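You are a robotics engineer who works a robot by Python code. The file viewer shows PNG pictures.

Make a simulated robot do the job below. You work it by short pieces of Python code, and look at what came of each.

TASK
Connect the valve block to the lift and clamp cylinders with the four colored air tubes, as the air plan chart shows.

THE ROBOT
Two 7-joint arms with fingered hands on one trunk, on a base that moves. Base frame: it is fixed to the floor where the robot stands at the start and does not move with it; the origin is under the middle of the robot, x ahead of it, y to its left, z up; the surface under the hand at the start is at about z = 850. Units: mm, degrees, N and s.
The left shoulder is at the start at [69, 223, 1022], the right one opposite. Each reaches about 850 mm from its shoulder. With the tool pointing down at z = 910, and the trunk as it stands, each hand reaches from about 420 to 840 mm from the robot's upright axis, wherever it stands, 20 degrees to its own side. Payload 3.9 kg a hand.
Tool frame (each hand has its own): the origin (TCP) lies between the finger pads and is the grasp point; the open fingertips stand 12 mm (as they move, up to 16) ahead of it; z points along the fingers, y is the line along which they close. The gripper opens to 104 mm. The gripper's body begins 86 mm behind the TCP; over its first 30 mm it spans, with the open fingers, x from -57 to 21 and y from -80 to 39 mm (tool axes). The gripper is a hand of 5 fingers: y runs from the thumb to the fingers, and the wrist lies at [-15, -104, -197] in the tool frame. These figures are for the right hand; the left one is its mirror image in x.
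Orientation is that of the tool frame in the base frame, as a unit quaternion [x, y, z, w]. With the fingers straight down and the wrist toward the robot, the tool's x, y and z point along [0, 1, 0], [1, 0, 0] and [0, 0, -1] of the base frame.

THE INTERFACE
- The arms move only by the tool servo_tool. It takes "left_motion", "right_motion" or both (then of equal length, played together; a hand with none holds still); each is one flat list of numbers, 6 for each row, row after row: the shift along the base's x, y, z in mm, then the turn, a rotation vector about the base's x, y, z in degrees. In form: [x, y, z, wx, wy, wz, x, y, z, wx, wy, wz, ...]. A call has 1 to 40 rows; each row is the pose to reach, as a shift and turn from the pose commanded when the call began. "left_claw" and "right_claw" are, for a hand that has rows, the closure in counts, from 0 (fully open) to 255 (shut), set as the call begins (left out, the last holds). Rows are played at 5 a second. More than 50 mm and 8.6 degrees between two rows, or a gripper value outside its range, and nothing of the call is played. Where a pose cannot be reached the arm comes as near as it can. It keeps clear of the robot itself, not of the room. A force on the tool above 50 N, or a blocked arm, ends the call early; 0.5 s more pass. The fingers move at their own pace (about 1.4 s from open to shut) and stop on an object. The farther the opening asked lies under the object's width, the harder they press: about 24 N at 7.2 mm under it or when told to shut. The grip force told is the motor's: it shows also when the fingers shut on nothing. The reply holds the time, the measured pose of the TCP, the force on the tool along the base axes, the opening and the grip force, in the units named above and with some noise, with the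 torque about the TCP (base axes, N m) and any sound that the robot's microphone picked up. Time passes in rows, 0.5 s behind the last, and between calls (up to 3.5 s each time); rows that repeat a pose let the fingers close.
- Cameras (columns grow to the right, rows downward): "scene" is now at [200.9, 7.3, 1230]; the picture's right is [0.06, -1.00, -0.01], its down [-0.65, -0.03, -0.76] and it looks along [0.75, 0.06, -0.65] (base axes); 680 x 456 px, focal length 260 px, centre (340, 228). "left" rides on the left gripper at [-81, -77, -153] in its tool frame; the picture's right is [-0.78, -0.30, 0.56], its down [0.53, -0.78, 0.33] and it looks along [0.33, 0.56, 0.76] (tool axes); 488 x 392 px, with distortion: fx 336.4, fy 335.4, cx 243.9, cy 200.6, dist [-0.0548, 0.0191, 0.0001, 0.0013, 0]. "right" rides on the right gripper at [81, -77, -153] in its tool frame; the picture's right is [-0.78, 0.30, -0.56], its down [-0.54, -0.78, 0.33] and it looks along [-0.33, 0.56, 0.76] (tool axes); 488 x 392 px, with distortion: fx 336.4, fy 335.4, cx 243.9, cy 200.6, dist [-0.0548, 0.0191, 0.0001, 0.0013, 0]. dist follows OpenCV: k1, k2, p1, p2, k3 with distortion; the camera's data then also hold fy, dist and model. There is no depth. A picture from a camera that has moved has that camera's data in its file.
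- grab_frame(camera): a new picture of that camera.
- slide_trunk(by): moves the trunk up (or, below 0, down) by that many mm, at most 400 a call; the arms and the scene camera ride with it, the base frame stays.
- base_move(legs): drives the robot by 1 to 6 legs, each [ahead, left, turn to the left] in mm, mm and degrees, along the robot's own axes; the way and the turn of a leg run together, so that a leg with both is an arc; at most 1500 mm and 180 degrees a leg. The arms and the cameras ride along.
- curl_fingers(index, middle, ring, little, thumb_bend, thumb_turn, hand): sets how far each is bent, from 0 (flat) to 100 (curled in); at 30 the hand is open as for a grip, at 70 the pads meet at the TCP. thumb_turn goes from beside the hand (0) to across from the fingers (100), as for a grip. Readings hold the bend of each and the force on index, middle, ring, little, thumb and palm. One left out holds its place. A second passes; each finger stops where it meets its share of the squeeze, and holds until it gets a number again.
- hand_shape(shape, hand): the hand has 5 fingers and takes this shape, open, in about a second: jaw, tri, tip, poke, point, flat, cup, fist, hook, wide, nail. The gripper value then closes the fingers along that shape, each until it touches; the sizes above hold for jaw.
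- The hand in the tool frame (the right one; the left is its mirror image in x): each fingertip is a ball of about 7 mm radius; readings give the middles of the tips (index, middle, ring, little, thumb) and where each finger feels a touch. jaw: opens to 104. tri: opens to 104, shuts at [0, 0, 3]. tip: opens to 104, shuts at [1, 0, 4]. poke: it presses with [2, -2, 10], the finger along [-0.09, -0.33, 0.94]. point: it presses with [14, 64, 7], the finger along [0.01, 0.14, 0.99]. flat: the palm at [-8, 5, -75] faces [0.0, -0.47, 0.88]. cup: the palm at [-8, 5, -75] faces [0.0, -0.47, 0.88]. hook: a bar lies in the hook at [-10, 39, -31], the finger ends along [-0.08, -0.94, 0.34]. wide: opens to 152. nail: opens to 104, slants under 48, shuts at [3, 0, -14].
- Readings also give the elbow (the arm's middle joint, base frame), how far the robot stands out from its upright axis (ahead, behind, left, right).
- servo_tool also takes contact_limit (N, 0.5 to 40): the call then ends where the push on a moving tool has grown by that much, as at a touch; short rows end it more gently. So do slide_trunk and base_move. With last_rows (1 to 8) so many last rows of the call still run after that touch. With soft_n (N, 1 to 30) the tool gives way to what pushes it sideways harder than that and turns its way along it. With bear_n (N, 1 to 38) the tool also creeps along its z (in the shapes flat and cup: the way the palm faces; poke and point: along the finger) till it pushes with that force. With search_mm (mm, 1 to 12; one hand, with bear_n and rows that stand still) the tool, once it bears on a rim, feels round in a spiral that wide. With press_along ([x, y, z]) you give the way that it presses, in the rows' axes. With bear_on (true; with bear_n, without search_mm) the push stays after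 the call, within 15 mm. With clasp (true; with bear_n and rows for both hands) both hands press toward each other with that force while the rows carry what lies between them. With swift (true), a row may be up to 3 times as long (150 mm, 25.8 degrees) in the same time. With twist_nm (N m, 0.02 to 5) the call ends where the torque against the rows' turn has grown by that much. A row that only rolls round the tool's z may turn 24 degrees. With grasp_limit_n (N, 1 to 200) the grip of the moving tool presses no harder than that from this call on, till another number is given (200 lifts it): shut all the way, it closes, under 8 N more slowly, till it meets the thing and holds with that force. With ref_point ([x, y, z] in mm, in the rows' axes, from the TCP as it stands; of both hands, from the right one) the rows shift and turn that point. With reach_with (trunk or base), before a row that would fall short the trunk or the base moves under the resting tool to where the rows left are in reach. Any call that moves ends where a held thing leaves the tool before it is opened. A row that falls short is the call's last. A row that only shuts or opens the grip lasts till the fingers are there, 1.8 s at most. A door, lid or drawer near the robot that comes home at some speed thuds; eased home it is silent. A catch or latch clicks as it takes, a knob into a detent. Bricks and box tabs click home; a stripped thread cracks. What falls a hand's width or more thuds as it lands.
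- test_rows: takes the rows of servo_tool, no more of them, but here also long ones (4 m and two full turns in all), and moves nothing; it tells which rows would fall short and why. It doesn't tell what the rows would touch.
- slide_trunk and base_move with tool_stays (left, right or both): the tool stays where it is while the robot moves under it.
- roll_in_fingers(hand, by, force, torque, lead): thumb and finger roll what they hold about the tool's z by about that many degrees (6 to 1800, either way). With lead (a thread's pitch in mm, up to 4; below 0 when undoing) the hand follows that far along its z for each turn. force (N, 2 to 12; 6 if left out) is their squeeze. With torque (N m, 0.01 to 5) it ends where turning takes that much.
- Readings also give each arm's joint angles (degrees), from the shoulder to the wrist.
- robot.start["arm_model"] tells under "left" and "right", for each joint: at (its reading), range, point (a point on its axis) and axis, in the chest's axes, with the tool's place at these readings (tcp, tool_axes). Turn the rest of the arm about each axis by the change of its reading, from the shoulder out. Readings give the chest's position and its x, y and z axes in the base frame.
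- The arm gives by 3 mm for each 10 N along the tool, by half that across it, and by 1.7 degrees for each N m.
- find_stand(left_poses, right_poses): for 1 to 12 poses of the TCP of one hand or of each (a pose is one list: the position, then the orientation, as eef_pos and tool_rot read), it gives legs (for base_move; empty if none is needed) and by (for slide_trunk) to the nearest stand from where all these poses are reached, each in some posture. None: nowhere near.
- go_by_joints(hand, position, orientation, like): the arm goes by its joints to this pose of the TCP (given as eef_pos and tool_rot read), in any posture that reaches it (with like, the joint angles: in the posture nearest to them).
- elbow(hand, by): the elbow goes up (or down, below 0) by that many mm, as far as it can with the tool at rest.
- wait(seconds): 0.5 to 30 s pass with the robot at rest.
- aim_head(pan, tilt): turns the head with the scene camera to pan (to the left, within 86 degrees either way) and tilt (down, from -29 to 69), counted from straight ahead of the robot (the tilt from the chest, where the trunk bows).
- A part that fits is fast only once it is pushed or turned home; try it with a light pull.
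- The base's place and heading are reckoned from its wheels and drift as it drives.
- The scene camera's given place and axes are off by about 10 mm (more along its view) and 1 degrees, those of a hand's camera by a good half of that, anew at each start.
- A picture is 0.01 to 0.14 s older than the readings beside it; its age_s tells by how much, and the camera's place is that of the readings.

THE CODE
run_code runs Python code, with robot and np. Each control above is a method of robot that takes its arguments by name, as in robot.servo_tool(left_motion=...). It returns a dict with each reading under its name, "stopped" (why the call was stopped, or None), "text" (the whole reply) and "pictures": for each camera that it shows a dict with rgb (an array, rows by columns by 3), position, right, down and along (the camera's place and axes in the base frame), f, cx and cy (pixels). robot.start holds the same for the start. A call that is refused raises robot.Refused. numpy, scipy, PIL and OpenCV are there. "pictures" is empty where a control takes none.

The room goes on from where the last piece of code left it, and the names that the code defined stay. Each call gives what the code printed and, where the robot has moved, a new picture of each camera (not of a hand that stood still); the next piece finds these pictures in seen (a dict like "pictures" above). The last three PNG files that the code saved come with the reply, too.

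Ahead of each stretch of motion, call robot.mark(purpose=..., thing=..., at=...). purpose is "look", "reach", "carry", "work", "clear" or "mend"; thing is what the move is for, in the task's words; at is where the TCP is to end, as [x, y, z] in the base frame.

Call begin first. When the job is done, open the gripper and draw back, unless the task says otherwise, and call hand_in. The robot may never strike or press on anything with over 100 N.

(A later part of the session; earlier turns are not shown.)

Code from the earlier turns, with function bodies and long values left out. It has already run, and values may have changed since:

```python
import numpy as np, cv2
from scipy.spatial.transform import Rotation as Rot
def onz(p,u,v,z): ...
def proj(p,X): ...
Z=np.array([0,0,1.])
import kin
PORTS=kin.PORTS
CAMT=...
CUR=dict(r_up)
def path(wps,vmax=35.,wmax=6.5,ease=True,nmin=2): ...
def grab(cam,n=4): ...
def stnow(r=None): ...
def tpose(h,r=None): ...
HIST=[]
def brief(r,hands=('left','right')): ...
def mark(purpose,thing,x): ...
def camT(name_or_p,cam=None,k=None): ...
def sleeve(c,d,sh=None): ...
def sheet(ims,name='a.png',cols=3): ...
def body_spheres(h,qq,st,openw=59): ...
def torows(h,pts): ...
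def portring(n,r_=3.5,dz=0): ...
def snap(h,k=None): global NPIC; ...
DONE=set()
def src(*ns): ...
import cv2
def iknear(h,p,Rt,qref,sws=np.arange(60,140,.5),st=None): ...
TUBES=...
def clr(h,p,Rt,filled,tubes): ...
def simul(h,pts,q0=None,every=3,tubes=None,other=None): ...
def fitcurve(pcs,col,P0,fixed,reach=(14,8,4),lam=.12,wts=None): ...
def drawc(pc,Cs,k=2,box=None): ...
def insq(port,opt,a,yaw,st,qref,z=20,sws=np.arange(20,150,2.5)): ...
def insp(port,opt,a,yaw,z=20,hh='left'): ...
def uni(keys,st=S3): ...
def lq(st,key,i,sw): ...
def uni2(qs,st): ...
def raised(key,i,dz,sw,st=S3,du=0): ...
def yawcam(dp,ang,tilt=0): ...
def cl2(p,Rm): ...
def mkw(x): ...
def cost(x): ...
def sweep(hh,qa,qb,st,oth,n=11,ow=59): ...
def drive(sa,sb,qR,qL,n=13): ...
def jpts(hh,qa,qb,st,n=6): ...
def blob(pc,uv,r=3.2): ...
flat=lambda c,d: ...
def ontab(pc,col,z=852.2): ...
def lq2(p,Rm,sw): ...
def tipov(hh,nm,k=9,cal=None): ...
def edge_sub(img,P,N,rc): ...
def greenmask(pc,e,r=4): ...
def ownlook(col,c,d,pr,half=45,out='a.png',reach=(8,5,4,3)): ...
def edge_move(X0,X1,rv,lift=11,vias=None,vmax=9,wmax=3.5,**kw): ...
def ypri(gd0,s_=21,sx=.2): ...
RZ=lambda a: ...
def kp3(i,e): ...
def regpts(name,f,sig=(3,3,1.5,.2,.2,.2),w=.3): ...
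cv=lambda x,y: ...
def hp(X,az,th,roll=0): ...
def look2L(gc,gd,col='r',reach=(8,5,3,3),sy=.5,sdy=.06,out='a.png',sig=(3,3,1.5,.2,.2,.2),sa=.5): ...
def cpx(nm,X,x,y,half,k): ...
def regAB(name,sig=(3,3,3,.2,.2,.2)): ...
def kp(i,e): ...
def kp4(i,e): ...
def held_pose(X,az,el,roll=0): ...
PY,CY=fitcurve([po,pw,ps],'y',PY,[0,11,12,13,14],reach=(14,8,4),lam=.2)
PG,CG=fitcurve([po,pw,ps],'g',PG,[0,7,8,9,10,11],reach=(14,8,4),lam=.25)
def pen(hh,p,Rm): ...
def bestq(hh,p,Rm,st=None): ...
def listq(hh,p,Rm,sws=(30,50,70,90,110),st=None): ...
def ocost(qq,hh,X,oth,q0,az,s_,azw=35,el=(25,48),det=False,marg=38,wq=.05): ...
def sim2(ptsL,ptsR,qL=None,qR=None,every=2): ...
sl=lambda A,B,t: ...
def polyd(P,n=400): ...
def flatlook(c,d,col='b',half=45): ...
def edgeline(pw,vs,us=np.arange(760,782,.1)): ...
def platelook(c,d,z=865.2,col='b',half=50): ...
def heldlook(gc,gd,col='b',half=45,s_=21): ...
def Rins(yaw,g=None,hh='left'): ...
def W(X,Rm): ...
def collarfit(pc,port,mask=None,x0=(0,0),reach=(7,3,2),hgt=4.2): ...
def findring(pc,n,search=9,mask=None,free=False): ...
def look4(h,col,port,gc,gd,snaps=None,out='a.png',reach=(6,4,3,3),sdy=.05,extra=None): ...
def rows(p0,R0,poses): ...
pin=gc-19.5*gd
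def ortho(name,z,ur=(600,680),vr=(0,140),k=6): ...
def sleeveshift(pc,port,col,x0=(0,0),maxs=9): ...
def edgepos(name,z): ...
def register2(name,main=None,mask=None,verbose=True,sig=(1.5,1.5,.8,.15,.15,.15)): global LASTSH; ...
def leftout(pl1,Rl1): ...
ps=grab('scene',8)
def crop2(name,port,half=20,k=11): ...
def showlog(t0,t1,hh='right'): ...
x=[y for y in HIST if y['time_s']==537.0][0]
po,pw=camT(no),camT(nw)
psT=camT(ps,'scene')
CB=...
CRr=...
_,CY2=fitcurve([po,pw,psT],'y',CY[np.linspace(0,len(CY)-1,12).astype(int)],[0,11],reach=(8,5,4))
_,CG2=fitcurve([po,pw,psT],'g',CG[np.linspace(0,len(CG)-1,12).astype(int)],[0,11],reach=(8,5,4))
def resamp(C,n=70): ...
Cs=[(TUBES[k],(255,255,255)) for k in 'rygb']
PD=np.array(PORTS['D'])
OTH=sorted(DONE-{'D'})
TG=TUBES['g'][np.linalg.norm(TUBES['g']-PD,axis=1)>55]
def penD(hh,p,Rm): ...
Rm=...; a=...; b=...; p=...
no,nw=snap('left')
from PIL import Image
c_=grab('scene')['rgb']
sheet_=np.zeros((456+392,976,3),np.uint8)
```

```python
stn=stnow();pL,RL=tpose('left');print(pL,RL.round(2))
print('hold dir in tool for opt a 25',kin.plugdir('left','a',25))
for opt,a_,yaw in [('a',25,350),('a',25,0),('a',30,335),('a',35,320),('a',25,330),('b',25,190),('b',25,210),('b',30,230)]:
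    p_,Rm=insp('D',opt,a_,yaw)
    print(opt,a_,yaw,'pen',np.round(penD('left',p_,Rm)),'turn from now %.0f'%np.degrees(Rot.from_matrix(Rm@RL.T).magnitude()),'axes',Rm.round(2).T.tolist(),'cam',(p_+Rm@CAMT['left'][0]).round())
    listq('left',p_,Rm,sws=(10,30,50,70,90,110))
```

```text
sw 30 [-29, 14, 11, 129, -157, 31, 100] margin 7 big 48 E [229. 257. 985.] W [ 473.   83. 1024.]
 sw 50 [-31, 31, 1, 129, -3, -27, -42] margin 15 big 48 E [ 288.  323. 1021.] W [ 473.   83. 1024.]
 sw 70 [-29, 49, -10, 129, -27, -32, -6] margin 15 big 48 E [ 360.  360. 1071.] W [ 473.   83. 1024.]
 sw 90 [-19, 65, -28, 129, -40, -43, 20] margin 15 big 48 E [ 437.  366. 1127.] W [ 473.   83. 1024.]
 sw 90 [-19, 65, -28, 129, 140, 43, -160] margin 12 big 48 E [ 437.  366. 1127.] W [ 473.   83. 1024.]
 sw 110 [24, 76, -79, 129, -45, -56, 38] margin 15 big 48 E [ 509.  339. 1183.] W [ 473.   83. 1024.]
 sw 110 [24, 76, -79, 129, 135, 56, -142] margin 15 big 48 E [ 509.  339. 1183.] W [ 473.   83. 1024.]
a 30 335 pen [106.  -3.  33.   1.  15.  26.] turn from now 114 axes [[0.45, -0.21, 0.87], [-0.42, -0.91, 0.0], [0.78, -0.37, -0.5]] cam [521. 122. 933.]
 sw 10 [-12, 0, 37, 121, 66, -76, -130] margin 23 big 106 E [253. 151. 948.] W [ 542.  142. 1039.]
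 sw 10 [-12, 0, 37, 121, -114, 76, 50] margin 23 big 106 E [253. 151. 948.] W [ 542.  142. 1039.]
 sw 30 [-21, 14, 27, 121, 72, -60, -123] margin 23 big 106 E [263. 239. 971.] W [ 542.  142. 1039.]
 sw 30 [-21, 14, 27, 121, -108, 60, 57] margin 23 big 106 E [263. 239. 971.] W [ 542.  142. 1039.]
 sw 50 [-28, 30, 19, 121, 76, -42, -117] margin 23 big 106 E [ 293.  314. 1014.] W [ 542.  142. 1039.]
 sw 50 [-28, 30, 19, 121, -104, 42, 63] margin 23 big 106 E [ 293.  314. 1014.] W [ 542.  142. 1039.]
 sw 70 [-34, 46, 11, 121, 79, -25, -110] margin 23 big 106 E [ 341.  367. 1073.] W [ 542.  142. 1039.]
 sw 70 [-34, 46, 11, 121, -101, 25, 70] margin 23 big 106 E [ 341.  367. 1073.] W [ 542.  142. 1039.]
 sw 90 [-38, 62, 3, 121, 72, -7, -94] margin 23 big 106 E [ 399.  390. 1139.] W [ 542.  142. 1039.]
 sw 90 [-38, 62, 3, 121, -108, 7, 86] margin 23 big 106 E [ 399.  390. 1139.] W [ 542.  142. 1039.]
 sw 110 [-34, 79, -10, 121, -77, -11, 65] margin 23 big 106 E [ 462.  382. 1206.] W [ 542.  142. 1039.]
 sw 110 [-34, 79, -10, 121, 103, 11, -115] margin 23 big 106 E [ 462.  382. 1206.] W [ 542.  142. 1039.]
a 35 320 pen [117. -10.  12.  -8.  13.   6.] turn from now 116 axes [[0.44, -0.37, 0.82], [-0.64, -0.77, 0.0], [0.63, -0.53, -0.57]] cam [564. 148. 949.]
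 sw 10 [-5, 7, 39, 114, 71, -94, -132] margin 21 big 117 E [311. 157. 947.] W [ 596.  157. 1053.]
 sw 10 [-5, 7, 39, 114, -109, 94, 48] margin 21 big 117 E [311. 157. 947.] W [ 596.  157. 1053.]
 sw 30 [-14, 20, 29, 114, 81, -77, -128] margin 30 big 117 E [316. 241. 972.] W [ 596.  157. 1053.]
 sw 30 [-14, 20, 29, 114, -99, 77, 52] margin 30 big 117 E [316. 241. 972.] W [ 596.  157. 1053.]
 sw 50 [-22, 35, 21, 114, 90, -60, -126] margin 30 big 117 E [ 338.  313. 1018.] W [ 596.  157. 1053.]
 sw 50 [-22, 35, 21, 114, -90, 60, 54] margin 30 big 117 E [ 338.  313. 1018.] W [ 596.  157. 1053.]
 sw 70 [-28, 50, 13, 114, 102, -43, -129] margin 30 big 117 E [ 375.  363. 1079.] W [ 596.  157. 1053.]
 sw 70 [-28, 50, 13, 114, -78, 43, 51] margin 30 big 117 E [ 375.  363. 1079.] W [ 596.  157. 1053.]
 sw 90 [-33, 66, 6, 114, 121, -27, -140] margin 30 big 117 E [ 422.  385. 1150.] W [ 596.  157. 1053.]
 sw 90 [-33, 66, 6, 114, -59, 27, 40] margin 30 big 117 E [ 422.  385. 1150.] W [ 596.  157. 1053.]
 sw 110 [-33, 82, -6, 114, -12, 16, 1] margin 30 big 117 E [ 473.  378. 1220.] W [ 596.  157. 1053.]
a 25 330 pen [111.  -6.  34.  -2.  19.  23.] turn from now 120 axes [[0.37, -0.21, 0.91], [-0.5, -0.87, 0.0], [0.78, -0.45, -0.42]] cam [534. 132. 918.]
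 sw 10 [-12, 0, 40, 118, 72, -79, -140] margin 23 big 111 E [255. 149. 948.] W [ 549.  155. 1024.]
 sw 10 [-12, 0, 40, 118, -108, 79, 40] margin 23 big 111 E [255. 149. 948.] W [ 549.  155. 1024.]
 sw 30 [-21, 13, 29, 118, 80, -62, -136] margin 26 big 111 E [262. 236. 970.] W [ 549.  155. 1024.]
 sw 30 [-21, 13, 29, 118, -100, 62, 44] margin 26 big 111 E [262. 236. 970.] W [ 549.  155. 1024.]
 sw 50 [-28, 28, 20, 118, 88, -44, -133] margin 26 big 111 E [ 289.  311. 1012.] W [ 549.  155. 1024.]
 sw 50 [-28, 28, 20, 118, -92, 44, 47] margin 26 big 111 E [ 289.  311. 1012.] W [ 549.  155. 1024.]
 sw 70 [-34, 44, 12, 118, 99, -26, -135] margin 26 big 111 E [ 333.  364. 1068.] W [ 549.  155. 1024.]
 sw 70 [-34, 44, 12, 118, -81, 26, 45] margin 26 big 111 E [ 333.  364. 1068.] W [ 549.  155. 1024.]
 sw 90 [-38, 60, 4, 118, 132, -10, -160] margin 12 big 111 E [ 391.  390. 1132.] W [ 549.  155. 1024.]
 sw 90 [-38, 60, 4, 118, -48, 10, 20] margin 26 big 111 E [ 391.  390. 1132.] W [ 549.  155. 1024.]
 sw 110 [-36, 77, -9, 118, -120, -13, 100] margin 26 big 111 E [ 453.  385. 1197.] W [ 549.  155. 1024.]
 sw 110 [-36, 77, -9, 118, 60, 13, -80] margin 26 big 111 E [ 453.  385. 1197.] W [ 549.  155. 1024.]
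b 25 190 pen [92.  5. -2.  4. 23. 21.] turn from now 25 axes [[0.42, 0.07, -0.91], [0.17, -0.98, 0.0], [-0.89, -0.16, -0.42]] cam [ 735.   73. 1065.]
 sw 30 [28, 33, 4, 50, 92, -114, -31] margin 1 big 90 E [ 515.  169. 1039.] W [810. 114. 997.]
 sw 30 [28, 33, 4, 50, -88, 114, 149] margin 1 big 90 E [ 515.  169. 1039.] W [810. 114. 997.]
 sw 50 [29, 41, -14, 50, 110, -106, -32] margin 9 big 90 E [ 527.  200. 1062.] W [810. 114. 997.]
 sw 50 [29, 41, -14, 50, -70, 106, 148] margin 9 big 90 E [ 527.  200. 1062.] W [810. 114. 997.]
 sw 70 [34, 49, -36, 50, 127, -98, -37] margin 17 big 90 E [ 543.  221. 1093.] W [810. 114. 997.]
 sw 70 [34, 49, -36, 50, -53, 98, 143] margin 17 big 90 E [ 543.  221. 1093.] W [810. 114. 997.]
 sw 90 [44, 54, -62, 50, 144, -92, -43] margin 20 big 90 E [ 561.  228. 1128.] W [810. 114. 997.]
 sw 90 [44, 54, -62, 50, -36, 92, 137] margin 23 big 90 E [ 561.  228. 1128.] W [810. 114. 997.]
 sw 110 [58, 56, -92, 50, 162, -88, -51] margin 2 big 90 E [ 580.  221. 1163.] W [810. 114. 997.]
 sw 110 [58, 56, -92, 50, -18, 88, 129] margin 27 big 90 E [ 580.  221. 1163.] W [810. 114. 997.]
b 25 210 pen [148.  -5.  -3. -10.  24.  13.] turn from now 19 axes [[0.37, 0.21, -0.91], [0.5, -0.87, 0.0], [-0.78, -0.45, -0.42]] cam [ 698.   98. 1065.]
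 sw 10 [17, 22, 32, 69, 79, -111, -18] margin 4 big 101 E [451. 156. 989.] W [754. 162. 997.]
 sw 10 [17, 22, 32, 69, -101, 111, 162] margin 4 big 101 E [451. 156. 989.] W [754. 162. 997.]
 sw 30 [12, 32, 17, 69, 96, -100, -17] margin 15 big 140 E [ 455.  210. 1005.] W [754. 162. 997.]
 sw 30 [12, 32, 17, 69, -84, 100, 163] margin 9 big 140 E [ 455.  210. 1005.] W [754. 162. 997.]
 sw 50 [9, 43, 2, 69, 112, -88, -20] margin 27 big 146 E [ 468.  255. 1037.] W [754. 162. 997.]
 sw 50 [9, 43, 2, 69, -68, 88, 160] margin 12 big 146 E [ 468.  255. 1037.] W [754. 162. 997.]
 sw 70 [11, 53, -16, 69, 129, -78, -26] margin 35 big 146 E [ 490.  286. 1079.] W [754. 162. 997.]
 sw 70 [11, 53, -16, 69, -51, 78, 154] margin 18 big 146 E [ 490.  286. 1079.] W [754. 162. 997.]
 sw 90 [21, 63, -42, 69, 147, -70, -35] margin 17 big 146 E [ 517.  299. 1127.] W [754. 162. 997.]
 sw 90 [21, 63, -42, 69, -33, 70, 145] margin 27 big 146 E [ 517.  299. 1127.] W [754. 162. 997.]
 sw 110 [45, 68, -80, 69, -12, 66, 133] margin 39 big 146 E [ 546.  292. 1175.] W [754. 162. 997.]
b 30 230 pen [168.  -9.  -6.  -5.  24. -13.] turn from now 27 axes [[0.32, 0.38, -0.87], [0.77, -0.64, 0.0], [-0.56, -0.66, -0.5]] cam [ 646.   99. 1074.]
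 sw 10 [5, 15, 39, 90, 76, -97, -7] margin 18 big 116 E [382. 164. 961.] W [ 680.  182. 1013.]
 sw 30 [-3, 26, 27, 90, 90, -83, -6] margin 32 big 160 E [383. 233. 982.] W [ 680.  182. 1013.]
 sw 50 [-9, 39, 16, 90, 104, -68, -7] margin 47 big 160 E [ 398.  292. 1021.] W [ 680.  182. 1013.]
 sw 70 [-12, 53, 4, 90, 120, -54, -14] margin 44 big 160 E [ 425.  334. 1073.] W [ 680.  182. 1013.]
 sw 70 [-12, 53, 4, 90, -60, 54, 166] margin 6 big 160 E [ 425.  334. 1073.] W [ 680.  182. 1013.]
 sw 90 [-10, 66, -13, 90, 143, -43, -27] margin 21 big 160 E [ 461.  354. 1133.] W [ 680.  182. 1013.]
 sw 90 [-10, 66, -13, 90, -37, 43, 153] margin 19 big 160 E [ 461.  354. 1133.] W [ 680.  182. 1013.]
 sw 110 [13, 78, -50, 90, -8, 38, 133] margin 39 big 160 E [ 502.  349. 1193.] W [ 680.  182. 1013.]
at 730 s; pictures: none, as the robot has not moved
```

```python
for a_,yaw in [(25,350),(25,355),(25,0),(30,350),(30,0),(35,355),(20,355)]:
    p_,Rm=insp('D','a',a_,yaw,z=19)
    print(a_,yaw,'pen',np.round(penD('left',p_,Rm)),'cam',(p_+Rm@CAMT['left'][0]).round())
PD=np.array(PORTS['D'])
pin=np.array([.5,-1.3,3.6])
_,RD=insp('D','a',28,353)
hd=RD[:,2]*[1,1,0];hd/=np.linalg.norm(hd)
goal=W(PD+[0,0,19],RD);pre=W(PD+[0,0,25]-hd*32,RD)
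wps=[(pL,RL),(np.array([630,165,1050.]),sl(RL,RD,.35)),(np.array([585,85,1015.]),sl(RL,RD,.72)),(np.array([590,5,960.]),sl(RL,RD,.97)),pre]
pts=path(wps,30,5.5)
np.set_printoptions(linewidth=200,suppress=True,precision=0)
out=simul('left',pts,every=1)
np.set_printoptions(precision=1)
```

```text
25 350 pen [78.  7. 45. 11. 17. 39.] cam [489.  85. 917.]
25 355 pen [65. 11. 46. 15. 16. 44.] cam [480.  70. 917.]
25 0 pen [50. 14. 47. 18. 15. 49.] cam [473.  56. 917.]
30 350 pen [77.  6. 44. 10. 13. 38.] cam [489.  85. 932.]
30 0 pen [50. 13. 46. 17. 12. 47.] cam [473.  56. 932.]
35 355 pen [66.  9. 42. 12.  9. 41.] cam [481.  70. 948.]
20 355 pen [66. 12. 47. 16. 19. 45.] cam [482.  70. 902.]
   x y z | q1..q7 | sw arm big low soft other
[[ 689.  197. 1047.   19.   94.  -45.   65.  160.  -86.  -56.  114.  125.  127.  126.  111.  330.]
 [ 681.  195. 1048.   19.   99.  -49.   71.  163.  -80.  -62.  119.  140.  142.  122.  107.  330.]
 [ 672.  192. 1049.   21.  103.  -54.   78.  166.  -74.  -67.  124.  159.  161.  119.  102.  330.]
 [ 663.  188. 1049.   23.  107.  -57.   85.  167.  -69.  -72.  126.  178.  180.  115.   97.  330.]
 [ 654.  183. 1050.   25.  111.  -60.   91.  168.  -63.  -76.  128.  198.  200.  112.   92.  330.]
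 [ 646.  178. 1050.   27.  114.  -63.   97.  168.  -57.  -80.  128.  217.  219.  110.   88.  330.]
 [ 639.  172. 1050.   30.  117.  -65.  102.  168.  -52.  -84.  129.  220.  214.  108.   85.  330.]
 [ 632.  166. 1050.   32.  119.  -67.  107.  168.  -47.  -88.  129.  220.  201.  106.   82.  330.]
 [ 625.  160. 1050.   35.  121.  -69.  113.  167.  -41.  -91.  128.  220.  187.  105.   80.  330.]
 [ 617.  152. 1048.   37.  123.  -72.  118.  166.  -35.  -95.  128.  220.  172.  103.   77.  330.]
 [ 610.  143. 1044.   39.  124.  -74.  123.  164.  -29.  -98.  128.  220.  157.  101.   74.  330.]
 [ 602.  133. 1040.   42.  125.  -77.  128.  162.  -23. -101.  127.  220.  142.   99.   71.  321.]
 [ 596.  123. 1035.   44.  125.  -80.  132.  160.  -16. -105.  127.  220.  127.   96.   70.  311.]
 [ 590.  111. 1029.   45.  124.  -83.  136.  157.   -9. -108.  126.  213.  112.   92.   70.  301.]
 [ 587.  100. 1023.   47.  123.  -86.  139.  154.   -2. -111.  126.  195.   97.   89.   69.  292.]
 [ 585.   88. 1016.   48.  120.  -89.  142.  151.    5. -115.  126.  179.   85.   87.   67.  283.]
 [ 585.   75. 1010.   48.  117.  -92.  144.  147.   13. -118.  127.  163.   74.   82.   65.  273.]
 [ 585.   61. 1001.   47.  112.  -95.  145.  143.   21. -121.  127.  146.   64.   75.   64.  264.]
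 [ 586.   46.  992.   46.  107.  -98.  145.  140.   30. -125.  128.  131.   56.   69.   63.  255.]
 [ 587.   30.  981.   45.  100. -100.  144.  136.   38. -129.  128.  115.   51.   64.   61.  248.]
 [ 589.   14.  968.   44.   94. -102.  142.  133.   46. -133.  127.   99.   51.   54.   55.  240.]
 [ 594.   -3.  952.   42.   87. -103.  139.  130.   51. -136.  125.   82.   42.   46.   48.  230.]
 [ 605.  -13.  940.   43.   83. -103.  135.  130.   52. -137.  122.   71.   45.   38.   41.  224.]
 [ 610.  -18.  933.   43.   81. -103.  134.  130.   52. -137.  121.   66.   48.   32.   36.  221.]
 [ 610.  -18.  933.   43.   81. -103.  134.  130.   52. -137.  121.   66.   48.   32.   36.  221.]]
rows 24 min [ 66.  42.  32.  36. 221.] limit margin [85. 22. 44. -1. -4. 29. 35.]
at 730 s; pictures: none, as the robot has not moved
```

```python
q0=np.array(CUR['left_joint angles']);gd=kin.plugdir('left','a',28);gc=pin+20*gd
TB=list(TUBES.values())
def jeval(q1,n=25):
    Q=q0+np.linspace(0,1,n)[:,None]*(q1-q0);tab=[]
    ob=body_spheres('right',CUR['right_joint angles'],stn)
    for qq in Q:
        S_,E_,W_,p_,R_=kin.fk('left',qq,stn);sp=body_spheres('left',qq,stn,16)
        tab.append([*p_,*(p_+R_@CAMT['left'][0]),*E_,(kin.dbig(sp[0])-sp[1]).min(),*clr('left',p_,R_,sorted(DONE),TB)])
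    return np.array(tab)
np.set_printoptions(precision=0)
for X,yaw in [((600,5,975),348),((600,-5,960),350),((595,20,1000),345)]:
    _,R1=insp('D','a',28,yaw);X=np.array(X,float)
    for sw in (25,40,55,75,90):
        o=kin.ik('left',X,R1,stn,[sw])
        for qq in o[0].reshape(-1,7):
            m=np.minimum(qq-kin.LO,kin.HI-qq).min()
            if m<4 or qq[4]<-60: continue
            t_=jeval(qq);print(X,yaw,sw,qq,'margin %.0f'%m,'min body/big/low/soft',t_[:,9:].min(0),'zmin',t_[:,2].min(),'zmax',t_[:,2].max(),'dq',abs(qq-q0).max())
np.set_printoptions(precision=1)
```

```text
[600.   5. 975.] 348 25 [ -30.    2.   32.  140.   59.  -58. -113.] margin 4 min body/big/low/soft [ 18.  18.  -9. -38.] zmin 892.4512195051357 zmax 1047.0544737156542 dq 99.17733085717039
[600.   5. 975.] 348 40 [ -36.   13.   26.  140.   57.  -45. -103.] margin 4 min body/big/low/soft [ 21.  21. -22. -39.] zmin 865.7628345086443 zmax 1047.0544737156542 dq 101.45563100039277
[600.   5. 975.] 348 55 [-42.  26.  22. 140.  50. -34. -90.] margin 4 min body/big/low/soft [ 41.  41. -30. -38.] zmin 839.8636710684548 zmax 1047.0544737156542 dq 108.11809290612644
[600.   5. 975.] 348 75 [-49.  43.  17. 140.  25. -21. -56.] margin 4 min body/big/low/soft [ 53.  53. -42. -36.] zmin 808.9682414586689 zmax 1047.0544737156542 dq 132.89031188922212
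[600.   5. 975.] 348 90 [-55.  56.  15. 140. -11. -19. -14.] margin 4 min body/big/low/soft [ 53.  53. -35. -21.] zmin 801.414805540406 zmax 1047.0544737156542 dq 168.7127563881587
[600.  -5. 960.] 350 25 [ -32.    2.   26.  138.   54.  -51. -111.] margin 6 min body/big/low/soft [ 11.  11. -20. -37.] zmin 868.3209391912603 zmax 1047.0544737156542 dq 104.38650240903709
[600.  -5. 960.] 350 40 [-37.  15.  21. 138.  49. -40. -98.] margin 6 min body/big/low/soft [ 15.  15. -36. -36.] zmin 840.5956227782436 zmax 1047.0544737156542 dq 109.17664117873024
[600.  -5. 960.] 350 55 [-41.  28.  16. 138.  38. -30. -80.] margin 6 min body/big/low/soft [ 42.  42. -31. -38.] zmin 814.5965226787449 zmax 1047.0544737156542 dq 120.24416245049173
[600.  -5. 960.] 350 75 [-46.  45.  10. 138.   6. -22. -38.] margin 6 min body/big/low/soft [ 47.  47. -39. -29.] zmin 789.8522152101392 zmax 1047.0544737156542 dq 152.3865873237022
[600.  -5. 960.] 350 90 [-49.  58.   5. 138. -24. -25.  -2.] margin 6 min body/big/low/soft [ 47.  47. -37. -15.] zmin 795.6388792054024 zmax 1047.0544737156542 dq 181.95252111474412
at 730 s; pictures: none, as the robot has not moved
```

```python
np.set_printoptions(precision=0)
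S_,E0,W_,_,_=kin.fk('left',q0,stn);print('E now',E0)
wps=[(pL,RL),(np.array([640,160,1048.]),sl(RL,RD,.35)),(np.array([610,75,1020.]),sl(RL,RD,.68)),(np.array([598,0,968.]),sl(RL,RD,.95)),pre]
pts=path(wps,30,5.5)
for sw in (45,60,75,90):
    qs,_=iknear('left',pL,RL,q0,sws=np.array([sw,sw+.1]));S_,E_,W_,_,_=kin.fk('left',qs,stn);print('=== sw',sw,qs,'E',E_)
    out=simul('left',pts,q0=qs,every=3)
np.set_printoptions(precision=1)
```

```text
E now [ 495.  367. 1272.]
=== sw 45 [   6.   60.   30.   62.  105. -115.  -31.] E [ 487.  324. 1119.]
   x y z | q1..q7 | sw arm big low soft other
[[ 689.  197. 1047.    4.   59.   32.   65.  104. -114.  -31.   45.  124.  126.  125.  111.  330.]
 [ 666.  186. 1048.   -6.   53.   45.   84.   99. -111.  -34.   40.  176.  178.  114.   95.  330.]
 [ 646.  167. 1048.  -11.   46.   52.  102.   94. -108.  -39.   36.  151.  216.  105.   80.  330.]
 [ 630.  141. 1045.  -14.   39.   55.  117.   88. -103.  -45.   33.  125.  173.   98.   66.  329.]
 [ 617.  102. 1031.  -16.   30.   52.  131.   78.  -95.  -54.   32.   97.  123.   83.   53.  289.]
 [ 607.   62. 1014.  -20.   20.   45.  141.   66.  -84.  -66.   31.   75.   76.   71.   49.  255.]
 [ 599.   22.  989.  -26.    8.   34.  144.   52.  -68.  -85.   27.   86.   54.   57.   53.  233.]
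 [ 607.  -14.  942.  -31.    2.   22.  136.   47.  -47. -106.   21.   69.   45.   36.   40.  221.]
 [ 610.  -18.  933.  -30.    2.   21.  134.   47.  -45. -109.   21.   66.   48.   32.   36.  221.]]
rows 23 min [ 66.  41.  32.  36. 221.] limit margin [35. 25. 92.  0. 60.  1. 63.]
=== sw 60 [  -1.   67.   23.   62.  116. -107.  -34.] E [ 481.  347. 1148.]
   x y z | q1..q7 | sw arm big low soft other
[[ 689.  197. 1047.   -5.   66.   27.   65.  115. -106.  -34.   59.  124.  126.  125.  111.  330.]
 [ 666.  186. 1048.  -16.   59.   44.   84.  107. -103.  -36.   52.  176.  178.  114.   95.  330.]
 [ 646.  167. 1048.  -20.   51.   52.  102.  100.  -99.  -40.   46.  178.  216.  105.   80.  330.]
 [ 630.  141. 1045.  -22.   44.   55.  117.   93.  -94.  -45.   43.  152.  173.   98.   66.  329.]
 [ 617.  102. 1031.  -24.   35.   52.  131.   82.  -86.  -52.   42.  124.  123.   83.   53.  289.]
 [ 607.   62. 1014.  -27.   26.   44.  141.   67.  -76.  -63.   40.  101.   76.   71.   49.  255.]
 [ 599.   22.  989.  -31.   15.   31.  144.   51.  -61.  -79.   36.  100.   54.   57.   53.  233.]
 [ 607.  -14.  942.  -33.   10.   18.  136.   43.  -41.  -97.   31.   69.   45.   36.   40.  221.]
 [ 610.  -18.  933.  -33.   10.   17.  134.   43.  -38.  -99.   30.   66.   48.   32.   36.  221.]]
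rows 23 min [ 66.  41.  32.  36. 221.] limit margin [32. 33. 92.  0. 49.  9. 73.]
=== sw 75 [  -9.   74.   17.   62.  128. -101.  -39.] E [ 480.  363. 1182.]
   x y z | q1..q7 | sw arm big low soft other
[[ 689.  197. 1047.  -13.   72.   23.   65.  126. -100.  -38.   73.  124.  126.  125.  111.  330.]
 [ 666.  186. 1048.  -25.   63.   45.   84.  114.  -97.  -38.   61.  176.  178.  114.   95.  330.]
 [ 646.  167. 1048.  -29.   55.   53.  102.  105.  -93.  -41.   55.  205.  216.  105.   80.  330.]
 [ 630.  141. 1045.  -30.   48.   56.  117.   96.  -87.  -46.   51.  178.  173.   98.   66.  329.]
 [ 617.  102. 1031.  -31.   40.   52.  131.   84.  -78.  -51.   50.  152.  123.   83.   53.  289.]
 [ 607.   62. 1014.  -33.   32.   43.  141.   68.  -68.  -60.   49.  128.   76.   71.   49.  255.]
 [ 599.   22.  989.  -35.   22.   29.  144.   50.  -55.  -73.   44.  105.   54.   57.   53.  233.]
 [ 607.  -14.  942.  -35.   16.   15.  136.   39.  -37.  -89.   38.   69.   45.   36.   40.  221.]
 [ 610.  -18.  933.  -35.   16.   14.  134.   38.  -34.  -91.   37.   66.   48.   32.   36.  221.]]
rows 23 min [ 66.  41.  32.  36. 221.] limit margin [30. 39. 91.  0. 38. 15. 81.]
=== sw 90 [-17.  81.  13.  62. 140. -95. -44.] E [ 484.  370. 1219.]
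   x y z | q1..q7 | sw arm big low soft other
[[ 689.  197. 1047.  -23.   78.   22.   65.  135.  -95.  -43.   85.  124.  126.  125.  111.  330.]
 [ 666.  186. 1048.  -32.   66.   46.   84.  119.  -92.  -41.   68.  176.  178.  114.   95.  330.]
 [ 646.  167. 1048.  -35.   58.   55.  102.  109.  -88.  -43.   61.  220.  216.  105.   80.  330.]
 [ 630.  141. 1045.  -37.   50.   58.  117.   99.  -82.  -46.   57.  201.  173.   98.   66.  329.]
 [ 617.  102. 1031.  -37.   43.   53.  131.   87.  -72.  -51.   56.  176.  123.   83.   53.  289.]
 [ 607.   62. 1014.  -38.   36.   43.  141.   69.  -62.  -57.   55.  152.   76.   71.   49.  255.]
 [ 599.   22.  989.  -38.   27.   28.  144.   48.  -50.  -68.   50.  105.   54.   57.   53.  233.]
 [ 607.  -14.  942.  -36.   20.   13.  136.   35.  -34.  -82.   43.   69.   45.   36.   40.  221.]
 [ 610.  -18.  933.  -36.   20.   12.  134.   34.  -31.  -84.   42.   66.   48.   32.   36.  221.]]
rows 23 min [ 66.  41.  32.  36. 221.] limit margin [28. 43. 89.  0. 29. 20. 88.]
at 730 s; pictures: none, as the robot has not moved
```

```python
np.set_printoptions(precision=0)
print('S',kin.fk('left',q0,stn)[0])
qs,_=iknear('left',pL,RL,q0,sws=np.array([82,82.1]));print(kin.fk('left',qs,stn)[1])
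wps=[(pL,RL),(np.array([650,150,1052.]),sl(RL,RD,.35)),(np.array([628,55,1035.]),sl(RL,RD,.68)),(np.array([607,-15,975.]),sl(RL,RD,.95)),pre]
pts=path(wps,30,5.5)
out=simul('left',pts,q0=qs,every=1)
np.set_printoptions(precision=1)
```

```text
S [ 291.  110. 1271.]
[ 482.  367. 1199.]
   x y z | q1..q7 | sw arm big low soft other
[[ 690.  197. 1048.  -17.   75.   22.   65.  131.  -97.  -41.   79.  124.  126.  126.  111.  330.]
 [ 684.  193. 1049.  -22.   72.   32.   71.  126.  -96.  -40.   74.  137.  139.  123.  107.  330.]
 [ 677.  188. 1050.  -25.   69.   39.   78.  121.  -95.  -39.   69.  154.  156.  120.  102.  330.]
 [ 671.  182. 1051.  -27.   66.   44.   84.  117.  -94.  -39.   65.  171.  173.  116.   96.  330.]
 [ 665.  175. 1052.  -29.   63.   48.   90.  113.  -92.  -40.   63.  188.  190.  113.   91.  330.]
 [ 659.  167. 1052.  -30.   61.   50.   95.  110.  -91.  -40.   61.  206.  207.  110.   85.  330.]
 [ 655.  159. 1052.  -31.   58.   52.  101.  107.  -89.  -41.   59.  218.  217.  107.   80.  330.]
 [ 650.  150. 1052.  -31.   56.   53.  106.  104.  -87.  -42.   57.  213.  203.  105.   75.  330.]
 [ 646.  140. 1052.  -31.   54.   54.  111.  101.  -85.  -43.   56.  205.  189.  103.   70.  330.]
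 [ 643.  128. 1050.  -32.   52.   54.  116.   98.  -82.  -44.   56.  198.  175.   99.   65.  316.]
 [ 640.  113. 1048.  -32.   50.   53.  121.   94.  -79.  -45.   55.  191.  160.   95.   61.  300.]
 [ 637.   98. 1046.  -32.   49.   51.  125.   90.  -76.  -46.   55.  184.  142.   93.   57.  284.]
 [ 634.   83. 1042.  -32.   47.   49.  129.   85.  -73.  -46.   55.  178.  123.   92.   52.  269.]
 [ 631.   68. 1039.  -32.   46.   46.  133.   79.  -69.  -47.   55.  171.  105.   87.   49.  254.]
 [ 628.   54. 1035.  -32.   44.   43.  137.   73.  -66.  -48.   55.  162.   89.   83.   48.  241.]
 [ 624.   40. 1029.  -32.   42.   39.  140.   66.  -63.  -50.   55.  140.   73.   80.   49.  229.]
 [ 619.   25. 1022.  -32.   39.   34.  142.   58.  -60.  -51.   54.  118.   60.   74.   50.  218.]
 [ 614.   10. 1012.  -32.   36.   28.  144.   49.  -57.  -54.   52.   97.   51.   66.   53.  209.]
 [ 610.   -3.  999.  -32.   32.   22.  144.   41.  -52.  -58.   50.   81.   39.   58.   50.  205.]
 [ 607.  -12.  985.  -34.   29.   17.  143.   35.  -46.  -63.   48.   72.   33.   51.   47.  206.]
 [ 608.  -17.  964.  -36.   26.   13.  139.   30.  -38.  -69.   47.   67.   36.   40.   42.  210.]
 [ 609.  -18.  944.  -37.   26.   11.  136.   28.  -31.  -72.   48.   66.   44.   33.   38.  217.]
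 [ 610.  -18.  933.  -37.   25.    9.  134.   27.  -28.  -74.   48.   66.   48.   32.   36.  221.]
 [ 610.  -18.  933.  -37.   25.    9.  134.   27.  -28.  -74.   48.   66.   48.   32.   36.  221.]]
rows 23 min [ 66.  33.  32.  36. 205.] limit margin [29. 48. 93. -0. 33. 18. 98.]
at 730 s; pictures: none, as the robot has not moved
```

```python
np.set_printoptions(precision=0)
pcs=camT(grab('scene'),'scene')
for px in [(120,205),(100,222),(85,208),(60,195)]: print(px,onz(pcs,np.array(px,float),849))
wps=[(pL,RL),(np.array([635,165,1025.]),sl(RL,RD,.33)),(np.array([600,95,978.]),sl(RL,RD,.66)),(np.array([597,10,945.]),sl(RL,RD,.93)),pre]
pts=path(wps,30,5.5)
out=simul('left',pts,q0=qs,every=1)
for row in out[::3]:
    S_,E_,W_,p_,R_=kin.fk('left',row[3:10],stn);print('E',E_,'W',W_,'cam',p_+R_@CAMT['left'][0])
np.set_printoptions(precision=1)
```

```text
Traceback (most recent call last):
  File "code601", line 3, in <module>
    for px in [(120,205),(100,222),(85,208),(60,195)]: print(px,onz(pcs,np.array(px,float),849))
                                                                ~~~^^^^^^^^^^^^^^^^^^^^^^^^^^^^
TypeError: onz() missing 1 required positional argument: 'z'
at 730 s; pictures: none, as the robot has not moved
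```

```python
for px in [(120,205),(100,222),(85,208),(60,195)]: print(px,onz(pcs,px[0],px[1],849))
wps=[(pL,RL),(np.array([635,165,1025.]),sl(RL,RD,.33)),(np.array([600,95,978.]),sl(RL,RD,.66)),(np.array([597,10,945.]),sl(RL,RD,.93)),pre]
pts=path(wps,30,5.5)
out=simul('left',pts,q0=qs,every=1)
for row in out[::3]:
    S_,E_,W_,p_,R_=kin.fk('left',row[3:10],stn);print('E',E_,'W',W_,'cam',p_+R_@CAMT['left'][0])
np.set_printoptions(precision=1)
```

```text
(120, 205) [820. 647. 849.]
(100, 222) [750. 671. 849.]
(85, 208) [809. 753. 849.]
(60, 195) [869. 874. 849.]
   x y z | q1..q7 | sw arm big low soft other
[[ 689.  197. 1046.  -18.   75.   22.   65.  131.  -97.  -41.   79.  125.  127.  124.  110.  330.]
 [ 680.  195. 1045.  -23.   71.   32.   71.  125.  -96.  -40.   74.  141.  143.  119.  104.  330.]
 [ 671.  191. 1042.  -27.   68.   40.   78.  120.  -95.  -40.   69.  159.  161.  112.   96.  330.]
 [ 663.  186. 1039.  -29.   64.   45.   85.  116.  -94.  -40.   66.  179.  180.  106.   89.  330.]
 [ 654.  181. 1036.  -31.   61.   49.   91.  113.  -92.  -41.   63.  198.  200.   99.   81.  330.]
 [ 647.  176. 1032.  -32.   58.   51.   96.  109.  -91.  -42.   61.  217.  219.   92.   73.  330.]
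 [ 640.  170. 1028.  -34.   55.   53.  102.  106.  -89.  -44.   59.  210.  216.   86.   66.  330.]
 [ 633.  163. 1024.  -34.   52.   54.  107.  103.  -87.  -46.   58.  200.  203.   80.   59.  330.]
 [ 627.  156. 1019.  -35.   49.   55.  112.  100.  -85.  -48.   57.  191.  190.   74.   52.  330.]
 [ 621.  147. 1012.  -36.   45.   55.  117.   97.  -82.  -50.   56.  181.  178.   68.   45.  330.]
 [ 614.  138. 1005.  -37.   42.   54.  121.   93.  -79.  -52.   56.  172.  163.   62.   39.  329.]
 [ 609.  127.  998.  -37.   39.   53.  125.   89.  -76.  -55.   55.  163.  148.   59.   36.  320.]
 [ 604.  116.  990.  -38.   36.   51.  129.   85.  -73.  -58.   55.  154.  134.   53.   37.  312.]
 [ 601.  104.  983.  -38.   33.   49.  132.   80.  -70.  -61.   54.  147.  121.   50.   37.  303.]
 [ 600.   92.  977.  -38.   30.   46.  134.   75.  -66.  -65.   54.  141.  110.   48.   40.  294.]
 [ 599.   80.  971.  -38.   27.   42.  136.   70.  -63.  -68.   53.  136.  100.   48.   43.  286.]
 [ 598.   66.  966.  -38.   24.   38.  138.   65.  -59.  -72.   51.  132.   90.   44.   44.  277.]
 [ 598.   51.  960.  -38.   22.   34.  139.   59.  -55.  -76.   49.  129.   81.   42.   43.  268.]
 [ 597.   36.  955.  -38.   19.   29.  139.   54.  -51.  -81.   46.  118.   74.   45.   46.  258.]
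 [ 597.   19.  949.  -37.   16.   25.  139.   49.  -46.  -85.   43.  102.   64.   41.   44.  247.]
 [ 599.    2.  942.  -37.   14.   20.  137.   45.  -41.  -90.   39.   85.   52.   39.   42.  235.]
 [ 606.  -11.  936.  -35.   13.   17.  135.   42.  -38.  -94.   35.   72.   49.   36.   39.  226.]
 [ 610.  -18.  933.  -34.   13.   15.  134.   41.  -36.  -95.   34.   66.   48.   32.   36.  221.]
 [ 610.  -18.  933.  -34.   13.   15.  134.   41.  -36.  -95.   34.   66.   48.   32.   36.  221.]]
rows 23 min [ 66.  48.  32.  36. 221.] limit margin [28. 36. 92.  5. 33. 18. 77.]
E [ 473.  371. 1192.] W [ 775.  358. 1175.] cam [ 697.  291. 1211.]
E [ 425.  384. 1150.] W [ 721.  337. 1193.] cam [ 634.  273. 1205.]
E [ 381.  385. 1117.] W [ 663.  311. 1200.] cam [ 573.  252. 1185.]
E [ 337.  378. 1088.] W [ 605.  280. 1191.] cam [ 519.  227. 1151.]
E [ 291.  362. 1061.] W [ 549.  243. 1166.] cam [ 474.  196. 1101.]
E [ 251.  338. 1039.] W [ 505.  203. 1133.] cam [ 448.  163. 1048.]
E [ 216.  305. 1018.] W [ 470.  158. 1093.] cam [435. 125. 994.]
E [ 202.  272. 1000.] W [ 456.  112. 1046.] cam [443.  85. 941.]
at 730 s; pictures: none, as the robot has not moved
```

```python
h='left'
mark('reach','green tube plug at valve port D (check pull)',goal[0])
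r=robot.elbow(hand='left',by=-75);brief(r,['left'])
pL,RL=tpose('left');wps[0]=(pL,RL);pts=path(wps,30,5.5)
np.set_printoptions(precision=0);out=simul('left',pts,every=4);np.set_printoptions(precision=1)
lim=np.minimum(out[:,3:10]-kin.LO,kin.HI-out[:,3:10]).min()
if lim>2 and out[:,11:15].min()>25 and r['stopped'] is None:
    r=robot.servo_tool(left_motion=torows('left',pts+[pts[-1]]),left_claw=178);brief(r,['left']);print(r['left_fingertips'],pre[0])
```

```text
t 733.1 stopped: None | trunk [-384.0, 8.0] chest [ 130.7  -49.1 1269.3]
left T [ 693.4  195.7 1045.1] F(t) [ 0.4 -1.1  0.1] Tq [0.01, 0.0, 0.0] w 31.6 gf 0.1 ff [0.0, 0.1, 0.0, 0.0, 0.1, 0.1] 
    q [26.0, 91.8, -49.4, 62.8, 157.8, -88.5, -53.4] sw 111 clear 118
  >> left hand out of reach, approached as far as the arm can : row 1
   x y z | q1..q7 | sw arm big low soft other
[[ 689.  195. 1045.   26.   94.  -51.   66.  159.  -86.  -56.  113.  125.  126.  122.  108.  330.]
 [ 655.  181. 1035.   29.  109.  -64.   91.  165.  -62.  -75.  125.  198.  200.   98.   80.  330.]
 [ 627.  156. 1019.   37.  117.  -74.  112.  164.  -38.  -92.  127.  217.  191.   74.   52.  330.]
 [ 604.  116.  990.   46.  118.  -87.  129.  157.  -11. -107.  126.  214.  134.   53.   37.  313.]
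 [ 598.   66.  966.   53.  108. -102.  138.  143.   17. -119.  126.  148.   90.   44.   44.  279.]
 [ 599.    2.  942.   49.   88. -109.  138.  132.   48. -133.  126.   85.   52.   39.   42.  237.]
 [ 610.  -18.  933.   49.   81. -109.  134.  130.   53. -136.  122.   66.   48.   32.   36.  223.]]
rows 23 min [ 66.  48.  32.  36. 223.] limit margin [91. 28. 38.  4. -1. 29. 36.]
at 733 s; pictures: scene
```

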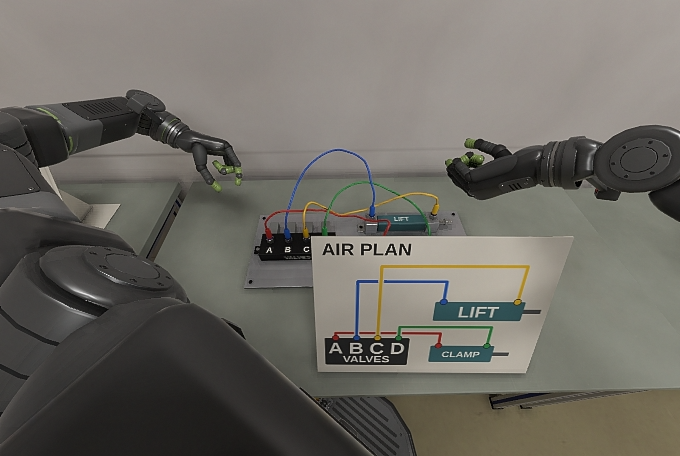

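```python
np.set_printoptions(precision=0);q0=np.array(CUR['left_joint angles']);stn=stnow()
for i in (6,8,10,12):
    p1,R1=pts[i];p1=p1+[0,0,15]
    for sw in (60,75):
        q1,_=iknear('left',p1,R1,np.array([-36,45,55,117,97,-82,-50.]),sws=np.array([sw,sw+.1]));t_=jeval(q1)
        print(i,p1,sw,q1,'min body/big/low/soft',t_[:,9:].min(0),'zmin %.0f zmax %.0f'%(t_[:,2].min(),t_[:,2].max()),'mid',t_[12,:3])
for f1,f2 in ((.4,.72),(.25,.6),(.45,.75)):
    w2=[(pL,RL),(np.array([635,165,1025.]),sl(RL,RD,f1)),(np.array([600,95,978.]),sl(RL,RD,f2)),(np.array([597,10,945.]),sl(RL,RD,.94)),pre]
    o=simul('left',path(w2,30,5.5),every=0);print(o[-1,3:11],'E',kin.fk('left',o[-1,3:10],stn)[1])
np.set_printoptions(precision=1)
```

```text
6 [ 640.  169. 1043.] 60 [-35.  56.  56. 103. 108. -89. -42.] min body/big/low/soft [113. 115.  71.  25.] zmin 1026 zmax 1046 mid [ 643.   91. 1026.]
6 [ 640.  169. 1043.] 75 [-54.  62.  62. 103. 118. -78. -47.] min body/big/low/soft [115. 117.  58.  22.] zmin 1014 zmax 1046 mid [ 644.   99. 1014.]
8 [ 627.  156. 1034.] 60 [-39.  51.  58. 113. 103. -83. -46.] min body/big/low/soft [114. 116.  58.  10.] zmin 1012 zmax 1046 mid [ 627.   72. 1012.]
8 [ 627.  156. 1034.] 75 [-57.  57.  64. 113. 112. -71. -50.] min body/big/low/soft [116. 118.  47.   2.] zmin 998 zmax 1046 mid [629.  80. 999.]
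10 [ 614.  138. 1020.] 60 [-42.  46.  58. 122.  97. -77. -51.] min body/big/low/soft [116. 118.  42.  -6.] zmin 993 zmax 1046 mid [610.  52. 993.]
10 [ 614.  138. 1020.] 75 [-58.  52.  62. 122. 104. -63. -53.] min body/big/low/soft [117. 119.  31. -12.] zmin 978 zmax 1046 mid [612.  62. 979.]
12 [ 604.  116. 1005.] 60 [-43.  40.  54. 130.  88. -69. -56.] min body/big/low/soft [111. 111.  26.  -9.] zmin 969 zmax 1046 mid [592.  34. 969.]
12 [ 604.  116. 1005.] 75 [-58.  48.  57. 130.  93. -55. -56.] min body/big/low/soft [117. 119.  10. -11.] zmin 952 zmax 1046 mid [596.  47. 953.]
rows 23 min [ 66.  48.  32.  36. 223.] limit margin [91. 27. 29.  4. -1. 29. 37.]
[  57.   81. -118.  134.  130.   54. -135.  124.] E [ 523.  338. 1222.]
rows 23 min [ 66.  48.  32.  31. 223.] limit margin [91. 30. 44.  4. -2. 30. 35.]
[  43.   82. -103.  134.  130.   53. -137.  121.] E [ 514.  345. 1216.]
rows 23 min [ 66.  48.  32.  36. 223.] limit margin [92. 26. 25.  4. -1. 29. 37.]
[  61.   80. -122.  134.  130.   55. -135.  125.] E [ 525.  336. 1224.]
at 733 s; pictures: none, as the robot has not moved
```

```python
mark('reach','green tube plug at valve port D (check pull)',goal[0])
r=robot.servo_tool(left_motion=torows('left',pts+[pts[-1]]),left_claw=178);brief(r,['left']);print(r['left_fingertips'],pre[0],np.degrees(Rot.from_matrix(tpose('left')[1]@RD.T).as_rotvec()))
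```

```text
t 738.2 stopped: None | trunk [-384.0, 8.0] chest [ 129.5  -49.3 1268. ]
left T [610.8 -16.  935.4] F(t) [-0.4 -0.2 -0.2] Tq [0.01, 0.02, -0.01] w 33.4 gf 0.1 ff [0.0, 0.0, 0.1, 0.0, 0.0, 0.0] 
    q [30.9, 82.5, -90.4, 134.9, 130.3, 51.4, -138.1] sw 120 clear 68
  >> left joints allow a turn about the tool's z of : [20.0, -260.0]
[[-0.2, 23.2, 3.2], [7.4, -4.1, -48.7], [25.5, -7.0, -55.7], [37.0, -10.0, -61.7], [-0.8, -24.1, 3.3]] [610.3 -18.3 933.4] [-0.3 -0.   0.2]
at 738 s; pictures: scene, left
```

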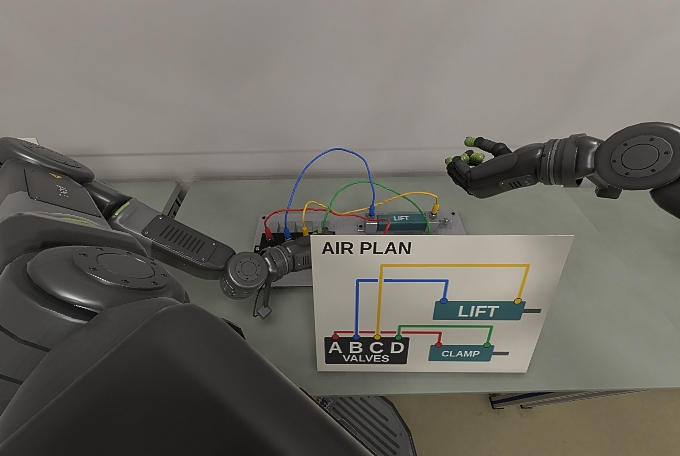

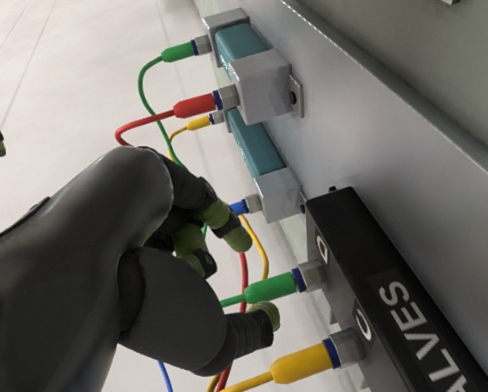

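```python
no,nw=snap('left');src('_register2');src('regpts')
pw=camT(nw)
def ov(pc,ports=('C','D','Crear','Lrear','Crod'),k=4):
    im=cv2.resize(pc['rgb'],None,fx=k,fy=k,interpolation=cv2.INTER_CUBIC).copy()
    for p_ in ports:
        for X,col in ((portring(p_,8),(255,255,0)),(sleeve(np.array(PORTS[p_]),-Z),(255,0,255))):
            for u,v in proj(pc,X): cv2.circle(im,(int((u+.5)*k),int((v+.5)*k)),1,col,-1)
    return im
Image.fromarray(ov(pw)).save('a.png')
```

```text
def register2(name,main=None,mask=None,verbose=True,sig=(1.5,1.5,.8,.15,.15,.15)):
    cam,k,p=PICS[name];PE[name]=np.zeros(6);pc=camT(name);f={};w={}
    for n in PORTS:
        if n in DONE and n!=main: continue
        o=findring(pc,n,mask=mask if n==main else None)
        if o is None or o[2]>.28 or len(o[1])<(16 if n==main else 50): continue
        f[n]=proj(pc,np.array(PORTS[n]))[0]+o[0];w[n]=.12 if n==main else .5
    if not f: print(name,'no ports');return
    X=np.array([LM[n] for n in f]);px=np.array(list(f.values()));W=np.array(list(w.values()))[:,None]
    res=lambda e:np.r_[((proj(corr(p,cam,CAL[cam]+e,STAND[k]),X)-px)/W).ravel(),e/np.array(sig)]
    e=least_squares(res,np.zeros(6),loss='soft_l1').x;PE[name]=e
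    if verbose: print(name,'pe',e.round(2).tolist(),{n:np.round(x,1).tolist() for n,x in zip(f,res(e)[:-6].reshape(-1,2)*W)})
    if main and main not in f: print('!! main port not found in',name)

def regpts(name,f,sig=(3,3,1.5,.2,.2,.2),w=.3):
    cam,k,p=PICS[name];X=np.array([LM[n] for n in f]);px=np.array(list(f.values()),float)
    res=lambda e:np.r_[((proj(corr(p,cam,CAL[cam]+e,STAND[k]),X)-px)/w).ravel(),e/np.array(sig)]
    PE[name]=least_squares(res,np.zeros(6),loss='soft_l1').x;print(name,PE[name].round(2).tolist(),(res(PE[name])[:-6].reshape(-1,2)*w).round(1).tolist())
at 738 s; pictures: a.png
```

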